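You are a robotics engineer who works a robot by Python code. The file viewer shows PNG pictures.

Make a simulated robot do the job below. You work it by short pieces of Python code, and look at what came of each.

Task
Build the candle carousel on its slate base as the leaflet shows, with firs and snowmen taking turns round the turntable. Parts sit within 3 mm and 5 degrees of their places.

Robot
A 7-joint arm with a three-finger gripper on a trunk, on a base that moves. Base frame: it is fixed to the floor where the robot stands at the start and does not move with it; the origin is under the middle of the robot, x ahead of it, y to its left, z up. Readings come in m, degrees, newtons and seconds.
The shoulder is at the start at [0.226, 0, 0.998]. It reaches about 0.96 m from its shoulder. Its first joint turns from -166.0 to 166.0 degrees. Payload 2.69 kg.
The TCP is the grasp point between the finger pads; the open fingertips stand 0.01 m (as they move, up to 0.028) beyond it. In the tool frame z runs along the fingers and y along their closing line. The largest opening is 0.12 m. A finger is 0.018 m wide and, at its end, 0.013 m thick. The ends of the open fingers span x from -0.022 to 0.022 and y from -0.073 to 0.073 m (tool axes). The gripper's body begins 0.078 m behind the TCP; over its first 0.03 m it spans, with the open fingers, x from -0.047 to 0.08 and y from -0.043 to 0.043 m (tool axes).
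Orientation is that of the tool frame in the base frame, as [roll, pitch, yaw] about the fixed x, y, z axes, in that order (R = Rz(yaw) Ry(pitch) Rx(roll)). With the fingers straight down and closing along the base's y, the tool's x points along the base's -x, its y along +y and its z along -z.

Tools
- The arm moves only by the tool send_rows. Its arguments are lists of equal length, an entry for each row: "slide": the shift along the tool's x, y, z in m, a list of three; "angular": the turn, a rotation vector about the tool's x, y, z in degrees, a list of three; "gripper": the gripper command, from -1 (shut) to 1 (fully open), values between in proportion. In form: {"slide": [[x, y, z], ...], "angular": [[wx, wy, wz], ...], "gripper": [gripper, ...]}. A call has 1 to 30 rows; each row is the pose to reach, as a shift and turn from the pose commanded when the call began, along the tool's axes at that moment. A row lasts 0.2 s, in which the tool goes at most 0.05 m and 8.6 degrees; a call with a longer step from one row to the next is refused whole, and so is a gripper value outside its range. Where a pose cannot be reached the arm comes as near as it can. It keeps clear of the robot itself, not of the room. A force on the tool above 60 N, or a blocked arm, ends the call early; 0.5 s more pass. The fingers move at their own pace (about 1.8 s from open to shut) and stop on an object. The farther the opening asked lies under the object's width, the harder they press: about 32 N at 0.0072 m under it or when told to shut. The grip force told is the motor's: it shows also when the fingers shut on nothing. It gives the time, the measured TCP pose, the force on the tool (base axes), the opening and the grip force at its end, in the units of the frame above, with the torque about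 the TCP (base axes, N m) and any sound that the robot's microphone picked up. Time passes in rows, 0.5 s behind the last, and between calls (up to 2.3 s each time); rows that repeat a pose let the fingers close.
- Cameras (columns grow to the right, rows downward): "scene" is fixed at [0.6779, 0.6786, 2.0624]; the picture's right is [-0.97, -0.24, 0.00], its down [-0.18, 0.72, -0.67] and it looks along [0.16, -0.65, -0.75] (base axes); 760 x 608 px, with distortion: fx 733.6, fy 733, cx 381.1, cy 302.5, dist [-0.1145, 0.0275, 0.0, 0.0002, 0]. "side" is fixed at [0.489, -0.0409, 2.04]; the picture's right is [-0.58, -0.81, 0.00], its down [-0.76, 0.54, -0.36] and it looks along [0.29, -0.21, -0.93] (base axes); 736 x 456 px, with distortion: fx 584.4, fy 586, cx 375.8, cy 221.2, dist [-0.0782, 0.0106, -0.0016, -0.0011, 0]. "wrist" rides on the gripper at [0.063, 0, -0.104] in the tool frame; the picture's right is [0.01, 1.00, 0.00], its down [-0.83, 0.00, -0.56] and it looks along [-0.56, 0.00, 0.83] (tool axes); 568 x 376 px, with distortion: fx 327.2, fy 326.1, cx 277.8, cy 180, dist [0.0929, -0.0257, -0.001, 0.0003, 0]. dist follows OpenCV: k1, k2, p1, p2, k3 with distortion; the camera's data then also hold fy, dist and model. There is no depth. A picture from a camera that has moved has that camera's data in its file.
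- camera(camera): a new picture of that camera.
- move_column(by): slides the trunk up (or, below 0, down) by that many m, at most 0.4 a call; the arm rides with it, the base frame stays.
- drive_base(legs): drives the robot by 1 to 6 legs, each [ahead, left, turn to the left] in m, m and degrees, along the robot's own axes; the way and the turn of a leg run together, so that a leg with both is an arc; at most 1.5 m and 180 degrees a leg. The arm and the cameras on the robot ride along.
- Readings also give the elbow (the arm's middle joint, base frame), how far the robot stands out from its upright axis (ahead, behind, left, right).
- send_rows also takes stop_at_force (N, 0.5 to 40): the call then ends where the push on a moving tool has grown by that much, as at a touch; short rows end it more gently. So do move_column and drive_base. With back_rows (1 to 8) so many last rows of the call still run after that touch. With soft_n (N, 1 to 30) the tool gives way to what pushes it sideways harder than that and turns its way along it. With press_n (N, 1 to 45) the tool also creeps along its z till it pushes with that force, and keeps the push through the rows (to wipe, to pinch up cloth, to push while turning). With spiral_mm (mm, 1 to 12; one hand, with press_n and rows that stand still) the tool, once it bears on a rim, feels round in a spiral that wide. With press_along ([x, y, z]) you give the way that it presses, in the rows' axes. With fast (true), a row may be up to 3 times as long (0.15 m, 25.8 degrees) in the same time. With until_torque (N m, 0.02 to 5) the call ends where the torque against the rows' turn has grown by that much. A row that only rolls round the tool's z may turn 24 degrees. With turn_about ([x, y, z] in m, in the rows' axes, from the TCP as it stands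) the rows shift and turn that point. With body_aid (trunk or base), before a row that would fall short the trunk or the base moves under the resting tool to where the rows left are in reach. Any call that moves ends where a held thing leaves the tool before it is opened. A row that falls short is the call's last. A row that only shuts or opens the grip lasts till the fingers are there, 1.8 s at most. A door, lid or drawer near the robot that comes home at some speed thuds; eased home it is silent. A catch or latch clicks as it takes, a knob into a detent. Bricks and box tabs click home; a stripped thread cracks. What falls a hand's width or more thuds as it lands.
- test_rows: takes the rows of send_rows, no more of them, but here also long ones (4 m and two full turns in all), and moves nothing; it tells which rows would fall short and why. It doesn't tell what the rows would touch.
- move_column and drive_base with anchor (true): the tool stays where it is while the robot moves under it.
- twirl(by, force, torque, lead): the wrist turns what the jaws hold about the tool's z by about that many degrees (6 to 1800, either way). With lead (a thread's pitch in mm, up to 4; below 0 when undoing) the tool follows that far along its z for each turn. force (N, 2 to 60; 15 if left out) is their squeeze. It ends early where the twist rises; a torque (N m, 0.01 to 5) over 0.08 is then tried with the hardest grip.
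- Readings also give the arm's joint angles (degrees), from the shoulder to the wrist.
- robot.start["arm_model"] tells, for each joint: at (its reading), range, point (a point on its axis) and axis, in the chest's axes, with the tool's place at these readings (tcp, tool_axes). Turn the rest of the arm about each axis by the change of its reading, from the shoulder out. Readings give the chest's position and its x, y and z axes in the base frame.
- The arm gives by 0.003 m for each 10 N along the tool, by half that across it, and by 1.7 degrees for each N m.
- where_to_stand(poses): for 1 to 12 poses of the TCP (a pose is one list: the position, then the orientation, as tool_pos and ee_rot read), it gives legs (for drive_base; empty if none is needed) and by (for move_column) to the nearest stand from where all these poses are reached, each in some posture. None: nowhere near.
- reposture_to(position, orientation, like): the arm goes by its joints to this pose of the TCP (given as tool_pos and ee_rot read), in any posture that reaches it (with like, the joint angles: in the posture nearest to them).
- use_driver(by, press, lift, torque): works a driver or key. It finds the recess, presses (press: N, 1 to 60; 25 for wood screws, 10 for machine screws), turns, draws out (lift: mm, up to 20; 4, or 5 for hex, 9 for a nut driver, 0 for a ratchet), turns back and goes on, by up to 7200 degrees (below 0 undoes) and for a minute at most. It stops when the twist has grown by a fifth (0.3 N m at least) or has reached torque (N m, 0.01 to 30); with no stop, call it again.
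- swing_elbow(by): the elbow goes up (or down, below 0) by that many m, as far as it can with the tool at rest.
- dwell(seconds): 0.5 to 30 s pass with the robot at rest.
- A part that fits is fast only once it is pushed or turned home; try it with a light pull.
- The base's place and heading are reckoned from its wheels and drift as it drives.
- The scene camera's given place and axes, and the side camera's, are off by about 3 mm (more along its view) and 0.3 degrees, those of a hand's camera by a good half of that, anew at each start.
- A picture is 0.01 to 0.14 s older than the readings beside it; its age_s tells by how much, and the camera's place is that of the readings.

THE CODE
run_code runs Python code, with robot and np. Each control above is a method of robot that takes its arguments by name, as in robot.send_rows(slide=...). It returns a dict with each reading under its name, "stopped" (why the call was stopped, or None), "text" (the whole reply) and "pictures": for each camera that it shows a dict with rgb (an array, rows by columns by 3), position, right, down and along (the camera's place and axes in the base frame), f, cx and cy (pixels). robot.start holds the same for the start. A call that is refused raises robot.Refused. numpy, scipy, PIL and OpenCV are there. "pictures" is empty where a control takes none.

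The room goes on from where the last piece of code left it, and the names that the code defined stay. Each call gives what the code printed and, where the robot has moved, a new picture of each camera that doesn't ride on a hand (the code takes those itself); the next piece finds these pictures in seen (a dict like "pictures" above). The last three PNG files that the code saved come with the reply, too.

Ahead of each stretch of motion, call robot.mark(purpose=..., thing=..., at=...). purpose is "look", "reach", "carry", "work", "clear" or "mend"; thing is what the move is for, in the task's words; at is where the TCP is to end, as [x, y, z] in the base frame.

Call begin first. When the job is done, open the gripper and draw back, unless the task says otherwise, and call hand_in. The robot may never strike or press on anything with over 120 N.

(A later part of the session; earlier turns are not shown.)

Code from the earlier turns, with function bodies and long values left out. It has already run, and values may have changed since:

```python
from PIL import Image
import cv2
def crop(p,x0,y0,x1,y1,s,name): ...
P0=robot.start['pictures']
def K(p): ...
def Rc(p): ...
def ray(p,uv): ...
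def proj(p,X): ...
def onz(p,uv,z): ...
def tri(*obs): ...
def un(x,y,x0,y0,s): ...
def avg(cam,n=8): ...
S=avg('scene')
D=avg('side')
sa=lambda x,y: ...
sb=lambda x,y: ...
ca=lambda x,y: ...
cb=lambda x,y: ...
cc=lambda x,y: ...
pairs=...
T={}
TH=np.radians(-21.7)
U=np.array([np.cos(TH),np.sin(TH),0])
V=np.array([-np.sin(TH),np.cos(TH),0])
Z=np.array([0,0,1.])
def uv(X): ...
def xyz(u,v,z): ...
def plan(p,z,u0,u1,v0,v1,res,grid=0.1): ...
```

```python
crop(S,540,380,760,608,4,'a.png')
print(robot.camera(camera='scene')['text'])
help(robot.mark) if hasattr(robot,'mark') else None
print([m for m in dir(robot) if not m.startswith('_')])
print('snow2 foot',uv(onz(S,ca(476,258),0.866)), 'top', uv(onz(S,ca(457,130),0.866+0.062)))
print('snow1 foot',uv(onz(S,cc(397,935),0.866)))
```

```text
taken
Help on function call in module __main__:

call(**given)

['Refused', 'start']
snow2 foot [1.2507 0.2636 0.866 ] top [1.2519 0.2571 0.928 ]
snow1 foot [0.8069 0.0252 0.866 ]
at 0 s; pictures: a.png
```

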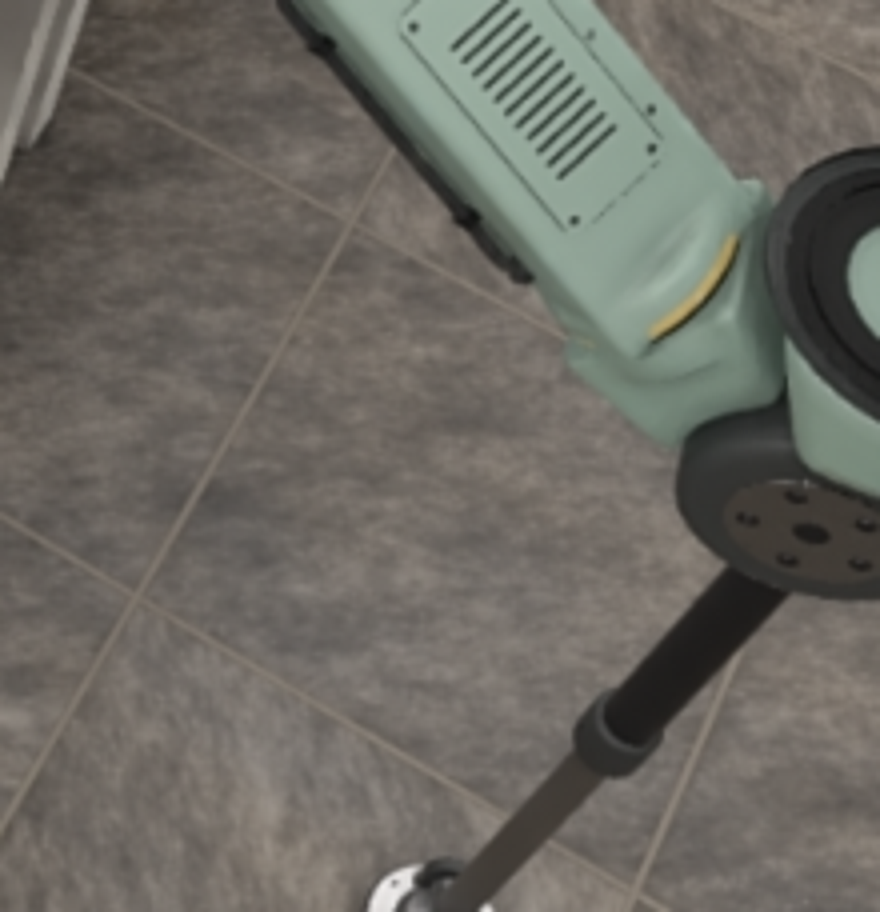

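```python
from scipy.spatial.transform import Rotation as Rot
im=np.zeros((760,900,3),np.uint8); im[:608,:760]=S['rgb']
for z,c in [(0,(255,0,0)),(0.15,(0,255,0)),(0.3,(0,0,255))]:
    a=np.linspace(0,2*np.pi,100); q=proj(S,np.c_[0.306*np.cos(a),0.306*np.sin(a),np.full(100,z)])
    cv2.polylines(im,[q.round().astype(np.int32)],True,c,1)
for x in (0,0.126,0.226):
    q=proj(S,[[x,0,z] for z in np.linspace(0,1,11)])
    for t in q: cv2.circle(im,tuple(int(i) for i in t),2,(255,255,0),-1)
crop(im,500,380,900,760,2.5,'a.png')
def pose(u,v,z,yaw=0): return list(xyz(u,v,z))+[180,0,180-21.7+yaw]
for nm,ps in {'all':[pose(1.108,-0.23,0.93),pose(1.242,0.408,0.88),pose(1.251,0.26,0.91,90),pose(1.06,-0.43,0.9),pose(0.74,-0.43,0.9),pose(0.852,0.24,0.9),pose(0.852,0.24,1.2),pose(1.25,0,0.88,90)],
 'c1':[pose(1.242,0.408,0.88)],'mid':[pose(1.25,0,0.88,90)],'far':[pose(1.35,0,0.88,90)],'far2':[pose(1.45,0,0.88,90)]}.items():
    print(nm,robot.where_to_stand(poses=ps)['text'])
```

```text
all legs: None
by: None
c1 legs: [[0.525, -0.075, 0.0], [0.0, 0.0, -15.0]]
by: 0.0
mid legs: [[0.45, -0.225, 0.0]]
by: 0.0
far legs: [[0.525, -0.15, 0.0], [0.0, 0.0, -15.0]]
by: 0.0
far2 legs: [[1.2, 0.3, 0.0], [0.0, 0.0, -60.0]]
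by: 0.0
at 0 s; pictures: scene, side, a.png
```

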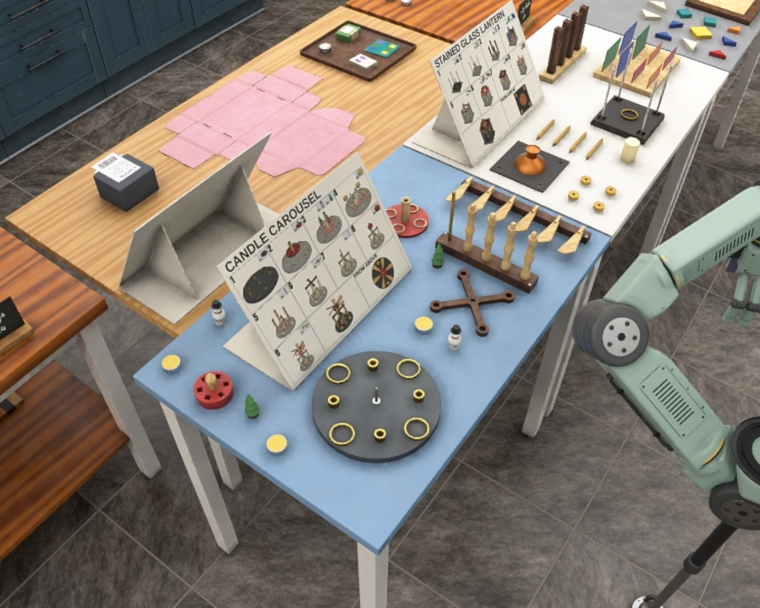

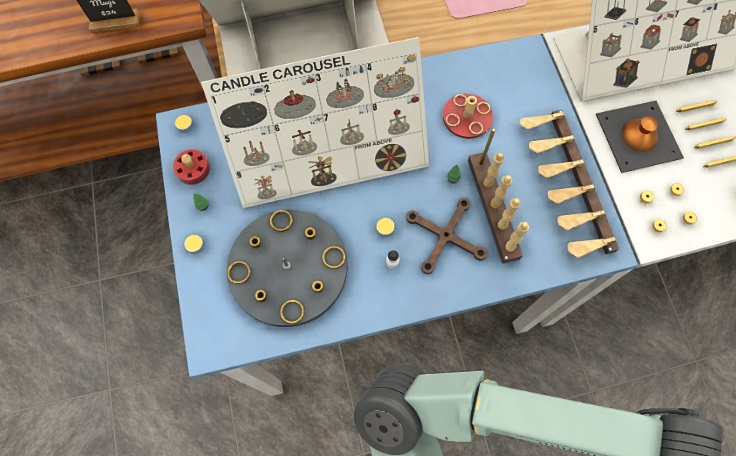

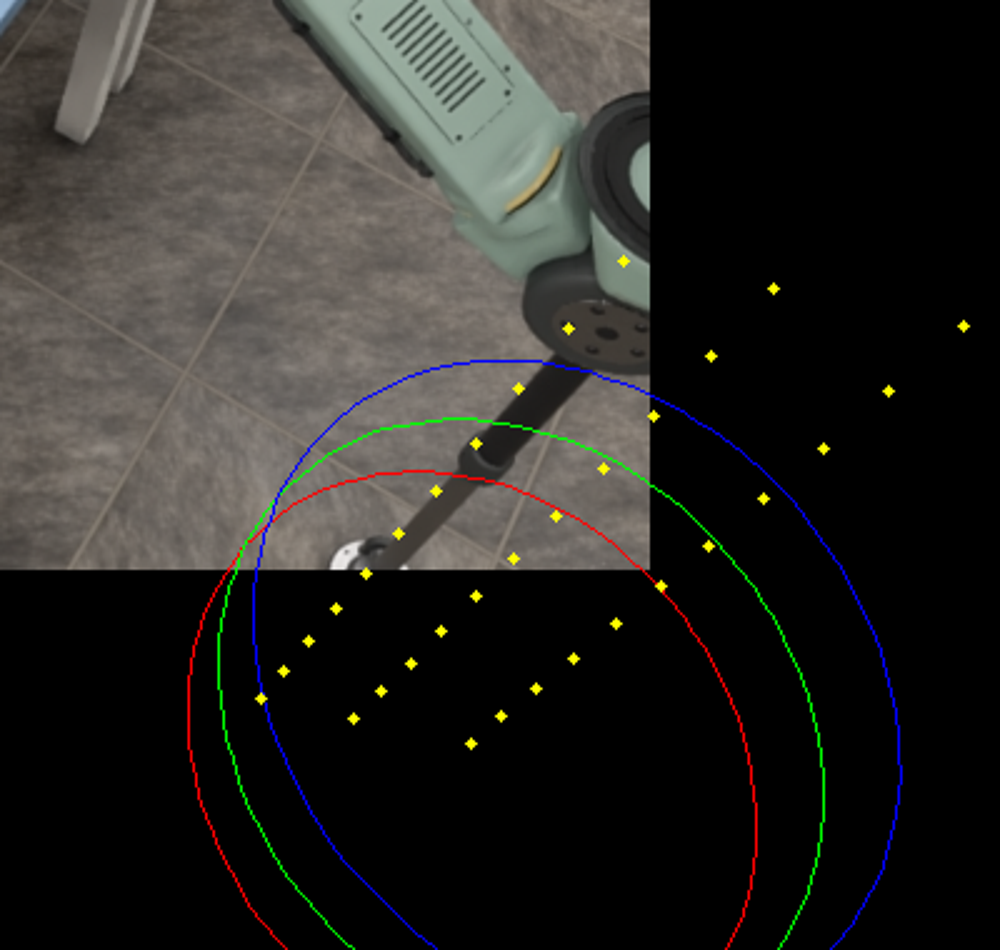

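```python
from scipy.optimize import least_squares
AM=robot.start['arm_model']
_p=np.array(AM['point']);_a=np.array(AM['axis']);_a/=np.linalg.norm(_a,axis=1)[:,None];_q0=np.array(AM['at']);QR=np.array(AM['range'])
_Rt=np.array(AM['tool_axes']).T
def fk(q):
    R=np.eye(3);t=np.zeros(3);pts=[]
    for i in range(7):
        pts.append(R@_p[i]+t)
        Ri=Rot.from_rotvec(_a[i]*np.radians(q[i]-_q0[i])).as_matrix()
        t=R@(_p[i]-Ri@_p[i])+t;R=R@Ri
    return R@np.array(AM['tcp'])+t,R@_Rt,pts
R0=np.diag([-1.,1,-1])
def Rtool(psi,tau=0,rho=0): return Rot.from_euler('ZYX',[np.degrees(TH)+psi,-tau,rho],degrees=True).as_matrix()@R0
def angs(R):
    a=Rot.from_matrix(R@R0).as_euler('ZYX',degrees=True); return np.array([a[0]-np.degrees(TH),-a[1],a[2]])
def ik(P,stand,q0,zc=1.032,w=0.0005,zel=None):
    # stand: (u,v,heading rel. to table); P=(u,v,z,psi,tau)
    Rb=Rot.from_euler('z',np.degrees(TH)+stand[2],degrees=True).as_matrix(); c=xyz(stand[0],stand[1],zc)+Rb@[0.126,0,0]
    pt=Rb.T@(xyz(*P[:3])-c); Rt=Rb.T@Rtool(*P[3:])
    def f(q):
        p,R,pts=fk(q); return np.r_[p-pt,0.3*Rot.from_matrix(R@Rt.T).as_rotvec(),w*np.radians(q-q0),0.003*(pts[3][2]-0.19)]
    s=least_squares(f,np.clip(q0,QR[:,0]+.1,QR[:,1]-.1),bounds=(QR[:,0],QR[:,1]))
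    p,R,pts=fk(s.x); return s.x,np.linalg.norm(s.fun[:6]),[uv(c+Rb@x) for x in (pts[1],pts[3],pts[5])]
def sim(Ws,stand,q,n=6):
    for A,B in zip(Ws[:-1],Ws[1:]):
        for s in np.linspace(0,1,n+1)[1:]:
            q,e,pts=ik(np.array(A)*(1-s)+np.array(B)*s,stand,q)
        print(np.round(B,3),'q',q.round(0),'err %.4f'%e,'elbow',pts[1].round(3),'wrist',pts[2].round(3))
    return q
ttr=[uv(onz(D,sb(*x),0.879)) for x in [(510,171),(477,260),(372,224),(407,136)]]; c=np.mean(ttr,0)
print(c,[ (np.degrees(np.arctan2(*(t-c)[1::-1])).round(1),np.linalg.norm(t-c).round(4)) for t in ttr])
st=(0.31,-0.05,0)
q=sim([(0.583,-0.369,1.15,0,0),(0.9,-0.28,1.15,40,0),(1.108,-0.23,1.06,70,0),(1.108,-0.23,0.94,70,0),(1.1,-0.23,1.14,70,0),(0.9,-0.1,1.14,70,0),(0.852,0.24,1.0,70,0),(0.81,0.024,0.91,0,0),(0.966,-0.155,0.91,0,0)],st,_q0)
```

```text
[ 1.1108 -0.2318  0.879 ] [(np.float64(-80.2), np.float64(0.0396)), (np.float64(-170.3), np.float64(0.0398)), (np.float64(99.7), np.float64(0.0398)), (np.float64(9.5), np.float64(0.0398))]
[ 0.9  -0.28  1.15 40.    0.  ] q [-21. 118.  61.  90.  58. 115.  56.] err 0.0000 elbow [0.836 0.033 1.217] wrist [ 0.9   -0.28   1.385]
[ 1.108 -0.23   1.06  70.     0.   ] q [-16. 118.  90.  61.  65. 103.  62.] err 0.0000 elbow [0.851 0.006 1.201] wrist [ 1.108 -0.23   1.295]
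[ 1.108 -0.23   0.94  70.     0.   ] q [-18. 120. 109.  74.  55.  82.  62.] err 0.0000 elbow [0.847 0.019 1.204] wrist [ 1.108 -0.23   1.175]
[ 1.1  -0.23  1.14 70.    0.  ] q [-11. 124.  91.  49.  62. 111.  67.] err 0.0000 elbow [ 0.836 -0.028  1.233] wrist [ 1.1   -0.23   1.375]
[ 0.9  -0.1   1.14 70.    0.  ] q [-55. 118.  56. 103.  52. 112.  45.] err 0.0000 elbow [0.738 0.184 1.221] wrist [ 0.9   -0.1    1.375]
[ 0.852  0.24   1.    70.     0.   ] q [-104.  117.   77.  109.   61.   93.  101.] err 0.0000 elbow [0.493 0.267 1.201] wrist [0.852 0.24  1.235]
[0.81  0.024 0.91  0.    0.   ] q [-94. 120.  75. 141.  60.  76. 133.] err 0.0000 elbow [0.546 0.261 1.217] wrist [0.81  0.024 1.145]
[ 0.966 -0.155  0.91   0.     0.   ] q [-45. 121.  93. 113.  62.  76. 117.] err 0.0000 elbow [0.777 0.145 1.218] wrist [ 0.966 -0.155  1.145]
at 0 s; pictures: none, as the robot has not moved
```

```python
def show(r):
    p=uv(r['tool_pos']); a=angs(Rot.from_euler('xyz',r['ee_rot'],degrees=True).as_matrix()); F=uv(r['contact_force'])
    print('t',r['clock'],'stop:',r['stopped'],'| uvz',p.round(4),'ang',a.round(1),'F',F.round(1),'M',uv(r['moment']).round(2),'gap',r['finger_gap'],'gf',r['grip_force'])
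    print('   q',r['joint angles'],'elbow',uv(r['elbow']).round(3),'chest z',r['chest position'][2],'base',r['robot x, y, heading'])
    known=('clock','tool_pos','ee_rot','contact_force','moment','finger_gap','grip_force','joint angles','elbow','trunk travel','robot x','stands out','chest')
    for l in r['text'].split('\n'):
        if not l.startswith(known): print('   >>',l)
def leg(cur,u,v,h):
    x,y,h0=cur; tgt=xyz(u,v,0); dh=np.degrees(TH)+h-h0; d=np.array([tgt[0]-x,tgt[1]-y])
    a=np.radians(h0+dh/2); k=np.sinc(np.radians(dh/2)/np.pi)
    l=np.array([[np.cos(a),np.sin(a)],[-np.sin(a),np.cos(a)]])@d/k
    return [float(l[0]),float(l[1]),float(dh)]
robot.mark(purpose='reach',thing='turntable',at=[float(x) for x in xyz(1.109,-0.231,0.94)])
r=robot.move_column(by=0.035); show(r)
L=leg([0,0,0],0.31,-0.05,0); print(L)
r=robot.drive_base(legs=[L]); show(r); print(uv(list(r['robot x, y, heading'][:2])+[0]))
w=robot.camera(camera='wrist')['pictures']['wrist']; crop(w,0,0,568,376,2,'a.png')
```

```text
t 1.0 stop: None | uvz [ 0.3717 -0.1953  1.1525] ang [21.7 -0.1  0. ] F [ 0.5 -0.1  0.5] M [0.   0.   0.02] gap 0.1201 gf 0.1
   q [12.3, 121.2, 51.0, 108.0, 45.2, 110.6, 39.9] elbow [0.509 0.109 1.238] chest z 1.0328 base [0.002, 0.0024, -0.1]
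[0.29681713275437827, -0.10810504357574016, -21.7]
t 3.4 stop: None | uvz [ 0.5906 -0.3687  1.1528] ang [ 0. -0. -0.] F [ 0.2  0.6 -0.3] M [0.01 0.   0.02] gap 0.1201 gf 0.0
   q [12.3, 121.3, 51.0, 107.9, 45.2, 110.6, 39.9] elbow [ 0.826 -0.139  1.239] chest z 1.0321 base [0.274, -0.1678, -21.4]
[ 0.3166 -0.0546  0.    ]
at 3 s; pictures: scene, side, a.png
```

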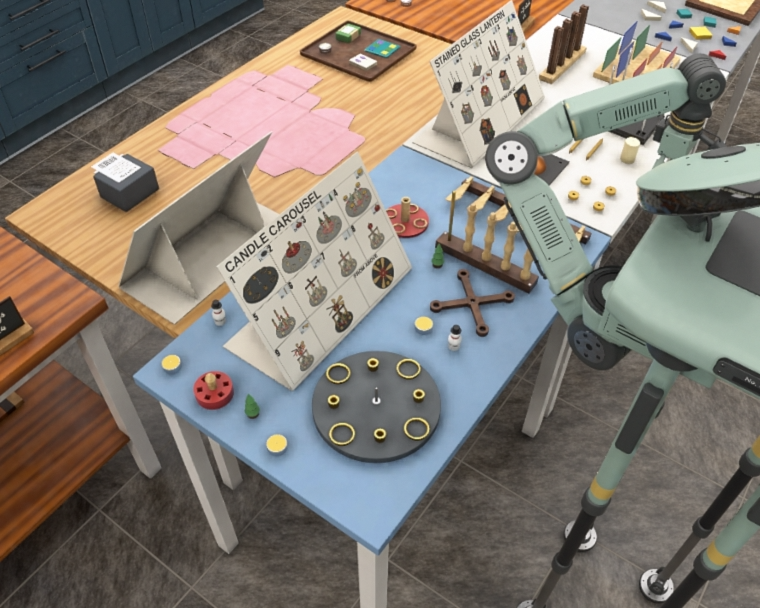

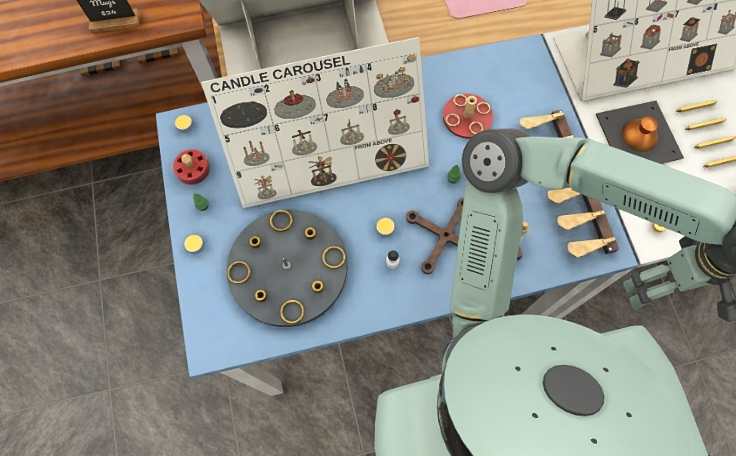

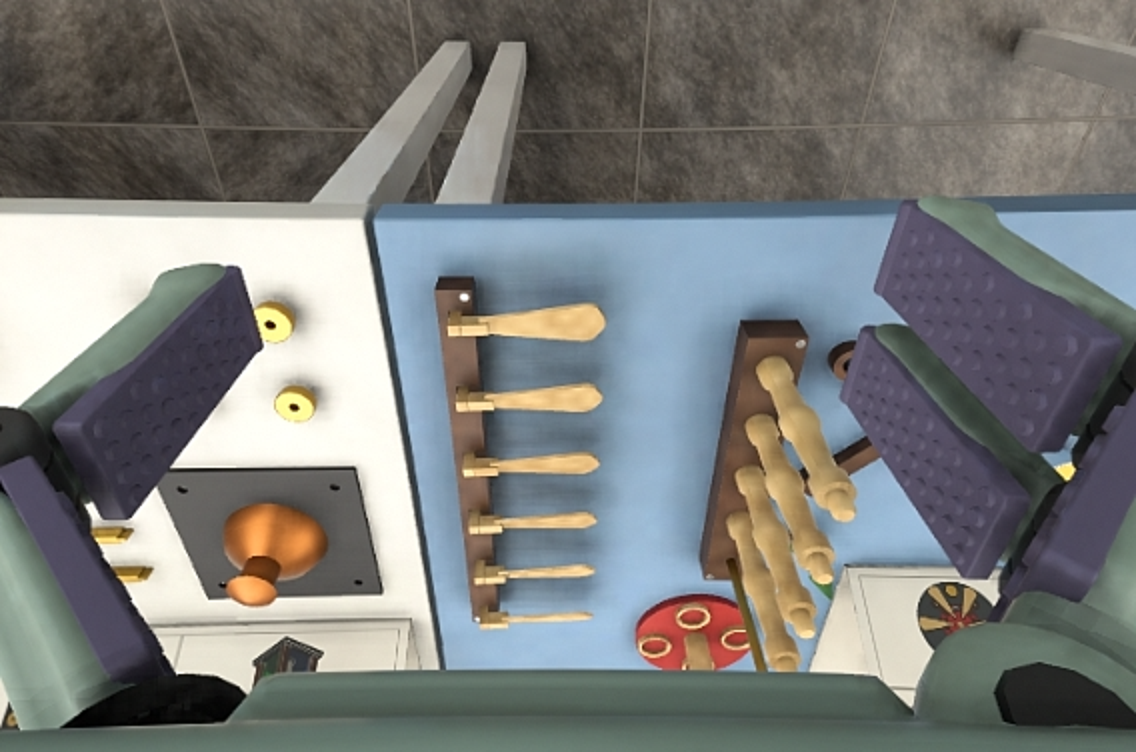

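```python
from scipy.ndimage import gaussian_filter1d
def meas(r):
    return np.r_[uv(r['tool_pos']),angs(Rot.from_euler('xyz',r['ee_rot'],degrees=True).as_matrix())]
class St: pass
ST=St(); ST.cmd=meas(r); ST.gap=0.12; ST.log=[]; ST.r=r
def W(u=None,v=None,z=None,psi=None,tau=None,rho=None,gap=None): return [u,v,z,psi,tau,rho,gap]
def path(ws,vp=0.04,va=7.5,blend=0.6,ease=True,n=None):
    P=[np.r_[ST.cmd,ST.gap]]
    for w_ in ws:
        w_=list(w_)+[None]*(7-len(w_)); P.append(np.array([P[-1][i] if w_[i] is None else w_[i] for i in range(7)],float))
    P=np.array(P); d=np.diff(P,axis=0)
    L=np.maximum.reduce([np.linalg.norm(d[:,:3],axis=1)/vp,np.linalg.norm(d[:,3:6],axis=1)/va,np.abs(d[:,6])/0.02,np.full(len(d),1e-3)])
    s=np.r_[0,np.cumsum(L)]; M=600; g=np.linspace(0,s[-1],M)
    Q=np.array([np.interp(g,s,P[:,i]) for i in range(7)]).T
    if blend and len(P)>2:
        ext=np.r_[2*Q[0]-Q[:0:-1],Q,2*Q[-1]-Q[-2::-1]]
        Q=gaussian_filter1d(ext,min(blend/s[-1]*M,M/6),axis=0)[M-1:2*M-1]
    N=n or int(np.ceil(s[-1]+(1.5 if ease else 0)))
    N=max(N,1)
    if ease and N>=3:
        wv=np.ones(N); wv[0]=0.55; wv[-1]=0.4
        if N>=5: wv[1]=0.9; wv[-2]=0.75
        t=np.cumsum(wv)/wv.sum()
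    else: t=np.arange(1,N+1)/N
    out=np.array([np.interp(t*s[-1],g,Q[:,i]) for i in range(7)]).T; out[-1]=P[-1]
    return out
def rows(Q):
    R_=Rtool(*ST.cmd[3:6]); p0=xyz(*ST.cmd[:3])
    return dict(slide=[[float(x) for x in R_.T@(xyz(*q[:3])-p0)] for q in Q],
      angular=[[float(x) for x in Rot.from_matrix(R_.T@Rtool(*q[3:6])).as_rotvec(degrees=True)] for q in Q],
      gripper=[float(np.clip(q[6]/0.06-1,-1,1)) for q in Q])
def unwrap(m,ref): m=m.copy(); m[3]=ref[3]+(m[3]-ref[3]+180)%360-180; return m
def send(Q,quiet=False,**kw):
    for i in range(0,len(Q),30):
        q=Q[i:i+30]; r=robot.send_rows(**rows(q),**kw); ST.r=r
        m=unwrap(meas(r),q[-1]); ST.gap=q[-1][6]
        if r['stopped'] or 'press_n' in kw or 'soft_n' in kw: ST.cmd=m.copy()
        else: ST.cmd=q[-1][:6].copy()
        ST.log.append((q[-1].copy(),m,r['stopped']))
        if not quiet or r['stopped']: show(r); print('   meas-cmd mm',((m-q[-1][:6])[:3]*1000).round(1),(m-q[-1][:6])[3:].round(2),'rows',len(q))
        if r['stopped']: break
    return r
def go(*ws,vp=0.04,va=7.5,blend=0.6,ease=True,n=None,quiet=False,**kw): return send(path(ws,vp,va,blend,ease,n),quiet,**kw)
def test(*ws,**k): print(robot.test_rows(**rows(path(ws,**k)[:30]))['text'])
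def mark(p,t,u,v,z): robot.mark(purpose=p,thing=t,at=[float(x) for x in xyz(u,v,z)])
PIC={}
def wpic(name,n=4,s=2,fn='a.png'):
    p=avg('wrist',n); p['meas']=unwrap(meas(ST.r),ST.cmd); p['cmd']=ST.cmd.copy(); PIC[name]=p
    if fn: crop(p,0,0,568,376,s,fn)
    return p
PIC['w0']=dict(avg('wrist',4),meas=meas(r),cmd=meas(r))
ws=[W(0.95,-0.28,1.135,50,0,0),W(1.109,-0.235,1.075,72,0,0)]
test(*ws)
mark('reach','turntable',1.109,-0.231,0.94)
r=go(*ws); w=wpic('tt_pre')
```

```text
every row is in reach
t 7.2 stop: None | uvz [ 1.1089 -0.234   1.0735] ang [71.7  0.1 -0. ] F [-1.2  0.9  0. ] M [ 0.03 -0.01 -0.01] gap 0.1201 gf 0.1
   q [-14.7, 111.5, 77.0, 60.7, 76.6, 111.2, 57.3] elbow [0.876 0.004 1.17 ] chest z 1.0316 base [0.2743, -0.1681, -21.4]
   >> joints allow a turn about the tool's z of: [110.0, -230.0]
   meas-cmd mm [-0.1  1.  -1.5] [-0.3  0.1 -0. ] rows 16
at 7 s; pictures: scene, side, a.png
```

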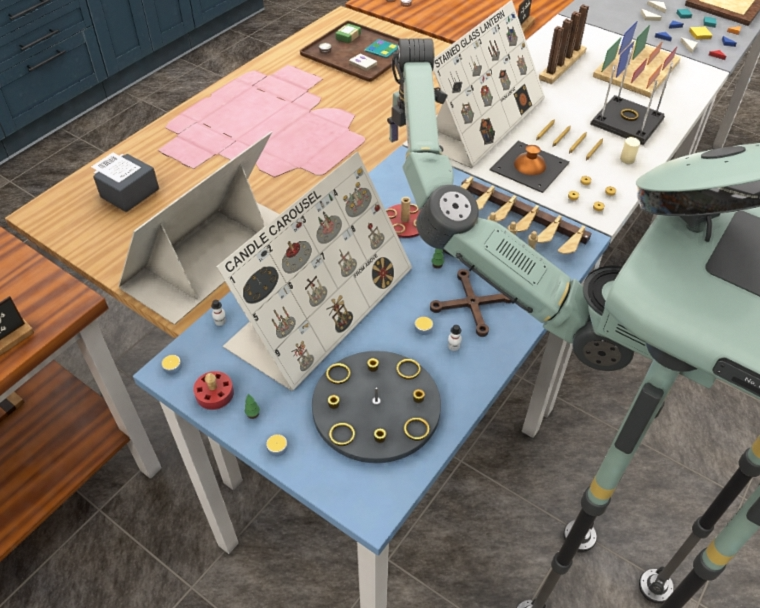

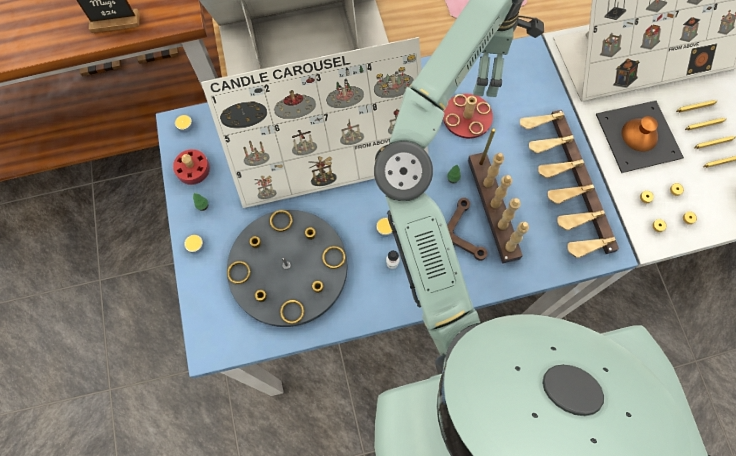

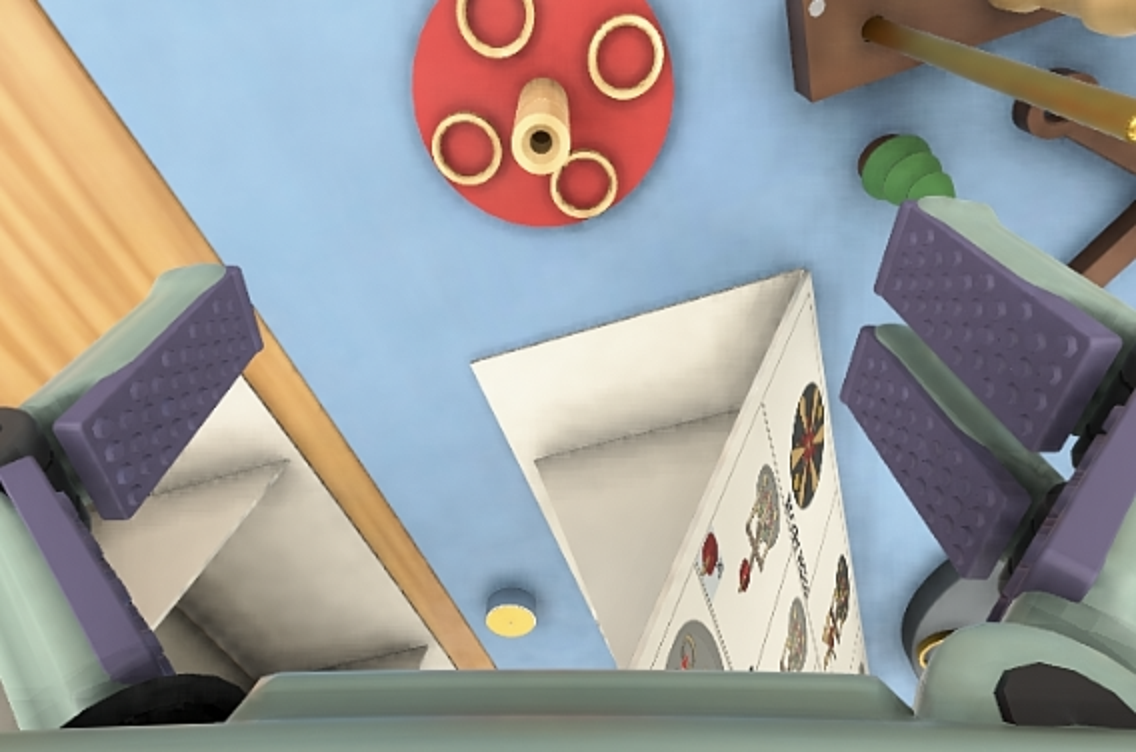

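```python
from scipy.ndimage import map_coordinates, gaussian_filter
M3=np.array([U,V,Z])
def pj(p,P): return proj(p,np.atleast_2d(P)@M3)
def h2(x,y,s=2,x0=0,y0=0): return un(x,y,x0,y0,s)
def oz(p,px,z): return uv(onz(p,px,z))
def circ(c,r,a): return np.c_[c[0]+r*np.cos(a),c[1]+r*np.sin(a),np.full(len(a),c[2])]
def samp(p,q,sig=0.5):
    key='_f%g'%sig
    if key not in p: p[key]=gaussian_filter(p['rgb'].astype(float),(sig,sig,0))
    return np.stack([map_coordinates(p[key][...,k],[q[...,1],q[...,0]],order=1,mode='nearest') for k in range(3)],-1)
def edges(p,c,r,a,wpx=3,col=None):
    q0=pj(p,circ(c,r,a)); t=pj(p,circ(c,r,a+0.01))-q0; nrm=np.c_[t[:,1],-t[:,0]]; nrm/=np.linalg.norm(nrm,axis=1)[:,None]
    out=pj(p,circ(c,r*1.05,a))-q0; nrm*=np.sign((nrm*out).sum(1))[:,None]
    s=np.arange(-wpx,wpx+.01,0.125); q=q0[:,None]+nrm[:,None]*s[None,:,None]
    g=samp(p,q+nrm[:,None]*0.5)-samp(p,q-nrm[:,None]*0.5)
    g=np.linalg.norm(g,axis=-1) if col is None else g@np.array(col,float)
    g=gaussian_filter1d(g,2,axis=1); i=g.argmax(1); e=q[np.arange(len(a)),i]; st=g.max(1)
    H,Wd=p['rgb'].shape[:2]
    ok=(i>0)&(i<len(s)-1)&(e[:,0]>2)&(e[:,0]<Wd-3)&(e[:,1]>2)&(e[:,1]<H-3)&(st>max(3,0.25*np.percentile(st,75)))
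    return e[ok]
def backz(p,e,z):
    n=cv2.undistortPointsIter(e[:,None].astype(float),K(p),np.array(p['dist'],float),None,None,(3,30,1e-9))[:,0]
    d=np.c_[n,np.ones(len(n))]@Rc(p); o=np.array(p['position']); return (o+d*((z-o[2])/d[:,2])[:,None])@M3.T
def fitc(p,c,r,arc=(0,360),col=None,wpx=3,fixr=False,n=72):
    c=np.array(c,float); a=np.radians(np.linspace(arc[0],arc[1],n,endpoint=False))
    for w_ in (wpx,2,1.5):
        e=edges(p,c,r,a,min(w_,wpx),col); X=backz(p,e,c[2])
        s=least_squares(lambda x:(np.hypot(X[:,0]-x[0],X[:,1]-x[1])-(r if fixr else x[2]))*1000,[c[0],c[1],r],loss='cauchy',f_scale=0.25)
        c[:2]=s.x[:2]; r=r if fixr else s.x[2]
    return c,r,float(np.median(np.abs(s.fun))),e
def ov(p,items,box=None,s=3,fn='a.png',pts=None,lines=None):
    H,Wd=p['rgb'].shape[:2]; x0,y0,x1,y1=box or (0,0,Wd,H)
    im=np.array(Image.fromarray(p['rgb']).crop((x0,y0,x1,y1)).resize((int((x1-x0)*s),int((y1-y0)*s)),Image.BICUBIC))
    f=lambda q:(((q-[x0,y0]+.5)*s-.5)*16).round().astype(np.int32)
    for c,r_ in items: cv2.polylines(im,[f(pj(p,circ(c,r_,np.linspace(0,2*np.pi,60))))],True,(255,0,255),1,cv2.LINE_AA,4)
    for L in (lines or []): cv2.polylines(im,[f(pj(p,np.array(L)))],False,(0,255,255),1,cv2.LINE_AA,4)
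    for P in (pts if pts is not None else []): cv2.circle(im,tuple(int(i) for i in f(pj(p,P))[0]),32,(0,255,0),-1,cv2.LINE_AA,4)
    Image.fromarray(im).save(fn)
w=PIC['tt_pre']
print('cand4',oz(w,h2(511,619),0.882))
print('tube top',oz(w,h2(541,141),0.9398),'rings',[oz(w,h2(*x),0.879) for x in [(626,56),(584,184),(467,148),(496,14)]])
print('leafBR',oz(w,h2(806,269),0.868),'plate',oz(w,h2(471,361),0.868),'rod foot',oz(w,h2(874,28),0.890))
w0=PIC['w0']; print('vdot',oz(w0,h2(464,297),0.884),'rackdot',oz(w0,h2(800,343),0.889))
for nm,o in {'ring far':[(w0,h2(653,646)),(w,h2(626,56))],'ring near':[(w0,h2(693,616)),(w,h2(626,56))],'leafBR':[(w0,h2(846,566)),(w,h2(806,269))],'dot':[(w0,h2(710,575)),(w,h2(817,7))]}.items():
    X,e=tri(*o);print(nm,uv(X),e)
crop(w,195,0,345,120,8,'a.png'); crop(w0,205,130,315,325,6,'b.png')
```

```text
cand4 [1.252  0.1005 0.882 ]
tube top [ 1.1149 -0.2337  0.9398] rings [array([ 1.0774, -0.2393,  0.879 ]), array([ 1.1088, -0.1938,  0.879 ]), array([ 1.1539, -0.2253,  0.879 ]), array([ 1.1229, -0.2697,  0.879 ])]
leafBR [ 1.0142 -0.1116  0.868 ] plate [ 1.1998 -0.1115  0.868 ] rod foot [ 0.986 -0.22   0.89 ]
vdot [ 0.7284 -0.4265  0.884 ] rackdot [ 0.7594 -0.2071  0.889 ]
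ring far [ 1.0792 -0.261   0.9024] [17.0, 17.0]
ring near [ 1.077  -0.2371  0.8703] [0.5, 0.5]
leafBR [ 1.0126 -0.1075  0.862 ] [0.5, 0.5]
dot [ 1.0033 -0.2324  0.8819] [0.1, 0.1]
at 7 s; pictures: a.png, b.png
```

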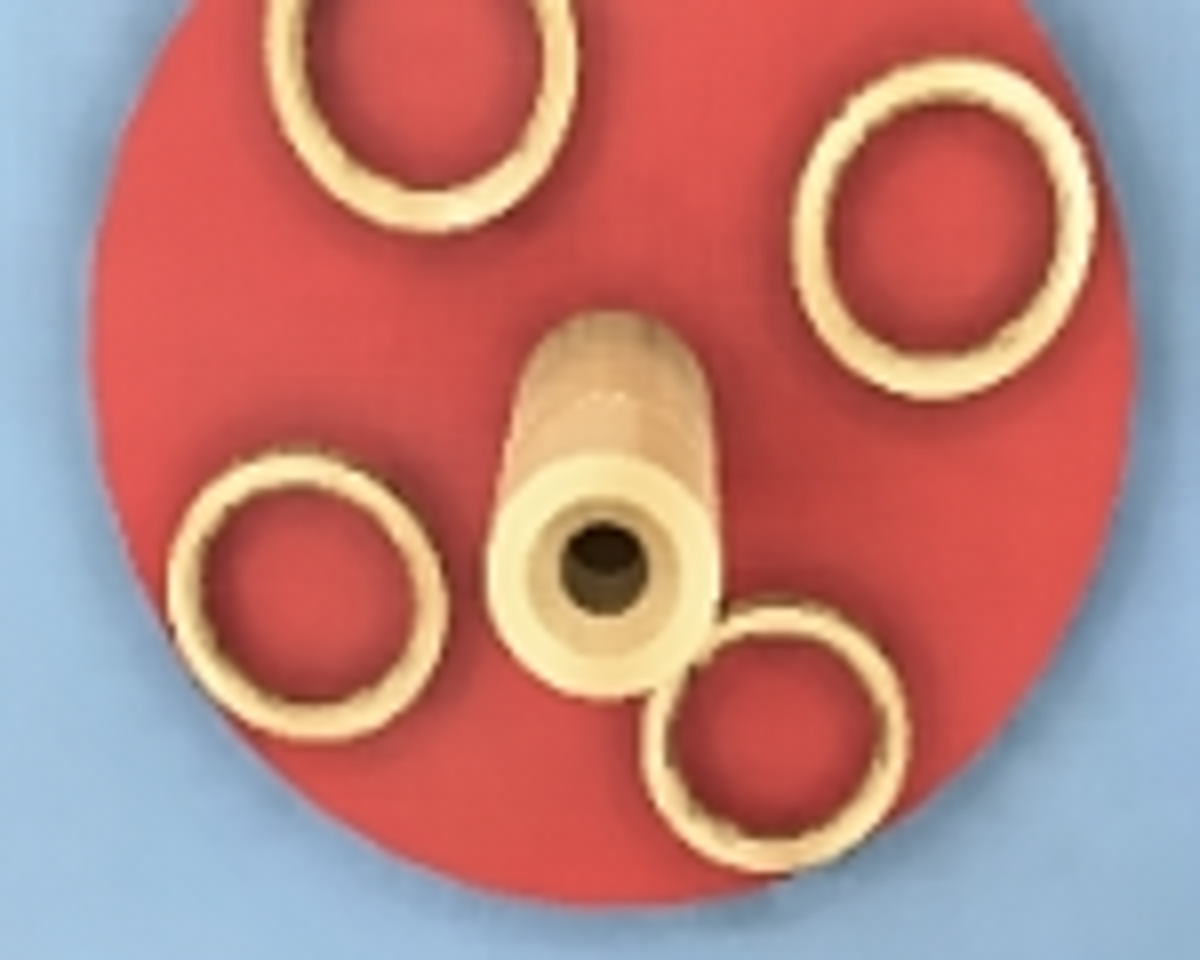

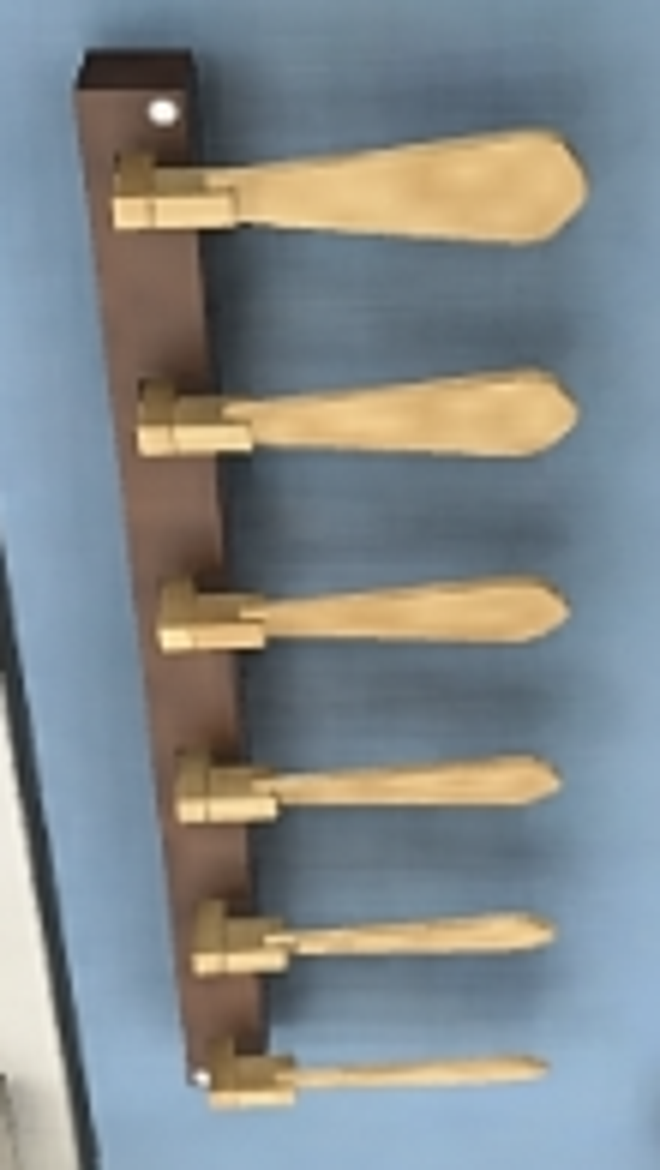

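```python
from scipy.sparse import lil_matrix
PIC['S']=S;PIC['D']=D
for k in('w0','tt_pre'): PIC[k]['stand']='A'
OBS=[]  # (pic, landmark, pixel, sigma)
for k,(a,b) in pairs.items():
    if k.startswith('ttr'): continue
    sg=0.7 if k.startswith(('table','leaf','hub','fir','snow','p1','p2','p3','p4','rod')) else 0.35
    OBS+= [('D',k,a,sg),('S',k,b,sg)]
OBS+=[('D','ttN',sb(477,260),.35),('S','ttN',cc(226,315),.35),('D','ttR',sb(510,171),.35),('S','ttR',cc(186,243),.6),('D','ttL',sb(372,224),.35),('S','ttL',cc(117,340),.5),('D','ttF',sb(407,136),.35),('S','ttF',cc(80,267),.6),
 ('S','rackdot2',cc(351,366),.35),('D','vdot2',sb(860,189),.4),('D','corner3',sb(1207,878),.7),('S','corner3',cc(1176,382),.7)]
z8=lambda x,y:un(x,y,195,0,8); z6=lambda x,y:un(x,y,205,130,6)
OBS+=[('tt_pre','ttN',z8(944,229),.4),('tt_pre','ttL',z8(776,737),.4),('tt_pre','ttF',z8(307,597),.4),('tt_pre','ttR',z8(421,58),.7),('tt_pre','tt top',z8(604,575),.4),
 ('tt_pre','leafBR',h2(806,269),1.),('tt_pre','rackdot2',h2(817,7),.6),('tt_pre','rod foot',h2(874,28),1.2),
 ('w0','vdot',z6(162,111),.4),('w0','vdot2',z6(202,1077),.4),('w0','rackdot',h2(800,343),.5),('w0','rackdot2',h2(710,575),.5),('w0','ttN',h2(693,616),.5),('w0','ttR',h2(653,646),.5),('w0','leafBR',h2(846,566),1.)]
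GRP={'ring':['ringA','ringB','ringC','ringD'],'sock':['sockAB','sockBC','sockCD','sockDA'],'cand':['cand1','cand2','cand3','cand4'],'cr':['cr c','cr1','cr2','cr3','cr4'],'ttr':['ttN','ttR','ttL','ttF'],
 'p':['p1','p2','p3','p4'],'tab':['tablecorner','tablecorner2','corner3'],'lb':['leafBL','leafBR'],'lt':['leafTL','leafTR'],'rd':['rackdot','rackdot2'],'vd':['vdot','vdot2'],'fir':['fir1 top','fir2 top']}
VERT=[('pin top','pin foot'),('rod top','rod foot')]
MEAN=[('tt top',['ttN','ttR','ttL','ttF']),('pin foot',GRP['ring']),('pin foot',GRP['sock']),('cr c',['cr1','cr2','cr3','cr4'])]
OBS+=[('tt_pre','cand4',h2(511,619),.7)]
STANDS={'A':np.array([0.3166,-0.0546])}
ZFIX={}
LM={};BA={}
def corr(p,d):  # d: shift and turn in camera axes
    q={k:v for k,v in p.items()}; R_=Rc(p); q['position']=np.array(p['position'])+R_.T@d[:3]
    Rn=Rot.from_rotvec(d[3:]).as_matrix()@R_; q['right'],q['down'],q['along']=Rn; return q
def se2(p,s,c):
    q=dict(p); Rz=Rot.from_euler('z',s[2]).as_matrix(); c=xyz(c[0],c[1],0)
    q['position']=Rz@(np.array(p['position'])-c)+c+xyz(s[0],s[1],s[3] if len(s)>3 else 0)
    for k in('right','down','along'): q[k]=Rz@np.array(p[k])
    return q
def cam(name,x=None,own=True,world=True):
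    x=x or BA; p=PIC[name]
    if name in('S','D'): return se2(corr(p,x['c'+name]),x['sfix'],(0.3,0))
    q=corr(p,x['mount']+(x.get('c'+name,0) if own else 0))
    if p['stand']!='A' and world: q=se2(q,x.get('s'+p['stand'],np.zeros(4)),STANDS[p['stand']])
    return q
def fastproj(p,X):
    c=(X@M3-p['position'])@np.array([p['right'],p['down'],p['along']]).T; x=c[:,0]/c[:,2];y=c[:,1]/c[:,2];r2=x*x+y*y;k1,k2,p1,p2,k3=p['dist']
    f=1+k1*r2+k2*r2*r2; return np.c_[p['f']*(x*f+2*p1*x*y+p2*(r2+2*x*x))+p['cx'],p['fy']*(y*f+p1*(r2+2*y*y)+2*p2*x*y)+p['cy']]
def bundle(verbose=True,ps=0.0005,pa=0.1):
    pics=sorted({o[0] for o in OBS}); lms=sorted({o[1] for o in OBS}); rad=np.radians
    blocks={'mount':np.r_[[0.0015]*3,[rad(.17)]*3],'sfix':np.array([.01,.01,rad(1)])}
    for n in pics: blocks['c'+n]=np.r_[.003,.003,.005,[rad(.3)]*3] if n in('S','D') else np.r_[[ps]*3,[rad(pa)]*3]
    for s in STANDS:
        if s!='A': blocks['s'+s]=np.array([.03,.03,rad(3),.0005])
    for l in lms:
        if l not in LM:
            o=[(PIC[a],c) for a,b,c,d in OBS if b==l]; LM[l]=uv(tri(*o)[0]) if len(o)>1 else oz(o[0][0],o[0][1],0.88)
    sl={};i=0
    for k,v in blocks.items(): sl[k]=slice(i,i+len(v)); i+=len(v)
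    nb=i; sig=np.concatenate(list(blocks.values())); li={l:j for j,l in enumerate(lms)}
    x0=np.r_[np.concatenate([BA.get(k,np.zeros(len(v))) for k,v in blocks.items()])/sig,np.concatenate([LM[l] for l in lms])*1000]
    L0=x0[nb:].copy()
    by={n:[o for o in OBS if o[0]==n] for n in pics}
    idx={n:([li[o[1]] for o in by[n]],np.array([o[2] for o in by[n]]),np.array([o[3] for o in by[n]])[:,None]) for n in pics}
    def f(x):
        b={k:(x[:nb]*sig)[s] for k,s in sl.items()}; X=x[nb:].reshape(-1,3)/1000; out=[]
        for n in pics:
            j,px,sg=idx[n]; out.append(((fastproj(cam(n,b),X[j])-px)/sg).ravel())
        out.append(x[:nb]); out.append((x[nb:]-L0)/200)
        for g in GRP.values():
            z=X[[li[l] for l in g if l in li],2]
            if len(z): out.append((z-z.mean())/0.0002)
        for a,c in VERT: out.append((X[li[a],:2]-X[li[c],:2])/0.0004)
        for a,g in MEAN: out.append((X[li[a],:2]-X[[li[l] for l in g],:2].mean(0))/0.0002)
        for a,(z,s) in ZFIX.items(): out.append([(X[li[a],2]-z)/s])
        return np.concatenate(out)
    s=least_squares(f,x0,loss='soft_l1',f_scale=2,max_nfev=25)
    for k,v in sl.items(): BA[k]=(s.x[:nb]*sig)[v]
    for l in lms: LM[l]=s.x[nb:].reshape(-1,3)[li[l]]/1000
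    if verbose:
        for k in blocks:
            v=BA[k]; print(k,(v[:3]*1000).round(1),np.degrees(v[3:]).round(2)) if len(v)==6 else print(k,(v[:2]*1000).round(1),np.degrees(v[2]).round(2),v[3:])
        for n in pics:
            j,px,sg=idx[n]; e=fastproj(cam(n),np.array([LM[o[1]] for o in by[n]]))-px; k=np.argmax(np.linalg.norm(e/sg,axis=1))
            print(n,'rms %.2f'%np.sqrt((e**2).mean()),'worst',by[n][k][1],e[k].round(1))
bundle()
for l in LM: print(l,LM[l])
```

```text
mount [-0.4 -0.  -0.3] [ 0.04 -0.03 -0.04]
sfix [ 3.7 -1.5] 0.42 []
cD [0.5 0.2 2.8] [ 0.07 -0.05 -0.1 ]
cS [-0.5  0.1 -0.1] [0.12 0.02 0.28]
ctt_pre [-0.   0.1 -0.1] [ 0.01 -0.   -0.02]
cw0 [-0.  -0.1  0. ] [ 0.   -0.01  0.01]
D rms 0.15 worst corner3 [-0.  -0.8]
S rms 0.19 worst corner3 [0.5 0.7]
tt_pre rms 0.15 worst ttR [ 0.1 -0.4]
w0 rms 0.29 worst ttR [0.7 0. ]
cand1 [1.2475 0.4135 0.8745]
cand2 [0.9488 0.4254 0.8745]
cand3 [0.8923 0.0217 0.8745]
cand4 [1.2569 0.1115 0.8745]
corner3 [ 0.6873 -0.4857  0.8581]
cr c [ 0.8457 -0.1     0.8712]
cr1 [ 0.9054 -0.1567  0.8712]
cr2 [ 0.789  -0.1594  0.8712]
cr3 [ 0.786  -0.043   0.8712]
cr4 [ 0.9024 -0.0406  0.8712]
fir1 top [1.0369 0.3968 0.9245]
fir2 top [ 0.9733 -0.1548  0.9245]
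hubknob [1.13   0.4075 0.9156]
leafBL [1.0098 0.3101 0.8619]
leafBR [ 1.0126 -0.1072  0.8619]
leafTL [1.1585 0.3125 1.125 ]
leafTR [ 1.1607 -0.1058  1.125 ]
p1 [ 0.9317 -0.2164  1.0171]
p2 [ 0.8824 -0.2176  1.0171]
p3 [ 0.8327 -0.2179  1.0171]
p4 [ 0.7828 -0.2185  1.0171]
pin foot [0.8543 0.2412 0.88  ]
pin top [0.8542 0.2412 0.923 ]
rackdot [ 0.7632 -0.2048  0.8831]
rackdot2 [ 1.0037 -0.2325  0.8831]
ringA [0.9533 0.2345 0.8823]
ringB [0.8476 0.1425 0.8823]
ringC [0.7552 0.2478 0.8823]
ringD [0.8609 0.3398 0.8823]
rod foot [ 0.983  -0.2178  0.8819]
rod top [ 0.9831 -0.2178  1.0292]
snow1 top [0.814  0.0245 0.9198]
sockAB [0.9086 0.1795 0.8929]
sockBC [0.7924 0.1871 0.8929]
sockCD [0.8002 0.3029 0.8928]
sockDA [0.9158 0.2951 0.8929]
tablecorner [0.6782 0.4731 0.8581]
tablecorner2 [1.2949 0.4774 0.8581]
tt top [ 1.1169 -0.2302  0.9291]
ttF [ 1.1562 -0.2232  0.8714]
ttL [ 1.1097 -0.1911  0.8714]
ttN [ 1.0775 -0.2374  0.8714]
ttR [ 1.1242 -0.2693  0.8714]
vdot [ 0.7299 -0.4273  0.8809]
vdot2 [ 1.0681 -0.4392  0.8809]
at 7 s; pictures: none, as the robot has not moved
```

```python
w=cam('tt_pre')
for nm,c,r_,arc in [('tube',[1.1168,-0.2302,0.9295],0.0095,(-20,170)),('cham',[1.1168,-0.2302,0.9295],0.0063,(0,360)),('bore',[1.1168,-0.2302,0.926],0.0036,(0,360)),('disc',[1.1168,-0.2302,0.866],0.056,(-40,190)),('ringO',LM['ttN'],0.016,(0,360)),('ringI',LM['ttN'],0.0128,(0,360))]:
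    o=fitc(w,c,r_,arc,wpx=2); print(nm,o[:3])
def sync(): ST.cmd=unwrap(meas(ST.r),ST.cmd)
sync()
r=go(W(1.1166,-0.2303,1.0,72,0,0,0.06),W(z=0.918,gap=0.04))
w=wpic('tt_at')
```

```text
tube (array([ 1.117 , -0.2298,  0.9295]), np.float64(0.010882315494158981), 0.0873162944599968)
cham (array([ 1.1169, -0.23  ,  0.9295]), np.float64(0.007192229819865113), 0.08308173556667012)
bore (array([ 1.117 , -0.2298,  0.926 ]), np.float64(0.004189364330416001), 0.07846563220658764)
disc (array([ 1.1172, -0.2298,  0.866 ]), np.float64(0.057901812184175096), 0.12534417528226732)
ringO (array([ 1.0778, -0.237 ,  0.8714]), np.float64(0.015879626430291137), 0.09979390896742643)
ringI (array([ 1.0778, -0.2374,  0.8714]), np.float64(0.012454513945856045), 0.10866178039237434)
t 9.2 stop: None | uvz [ 1.1145 -0.2314  0.9182] ang [72.4 -0.2 -0.4] F [ 1.5 -0.8  0.7] M [-0.04 -0.07  0.  ] gap 0.0398 gf 0.7
   q [-20.8, 99.3, 83.3, 75.7, 82.6, 98.3, 51.8] elbow [0.887 0.044 1.095] chest z 1.032 base [0.2743, -0.1681, -21.4]
   >> joints allow a turn about the tool's z of: [120.0, -230.0]
   meas-cmd mm [-2.1 -1.1  0.2] [ 0.4 -0.2 -0.4] rows 7
at 9 s; pictures: scene, side, a.png
```

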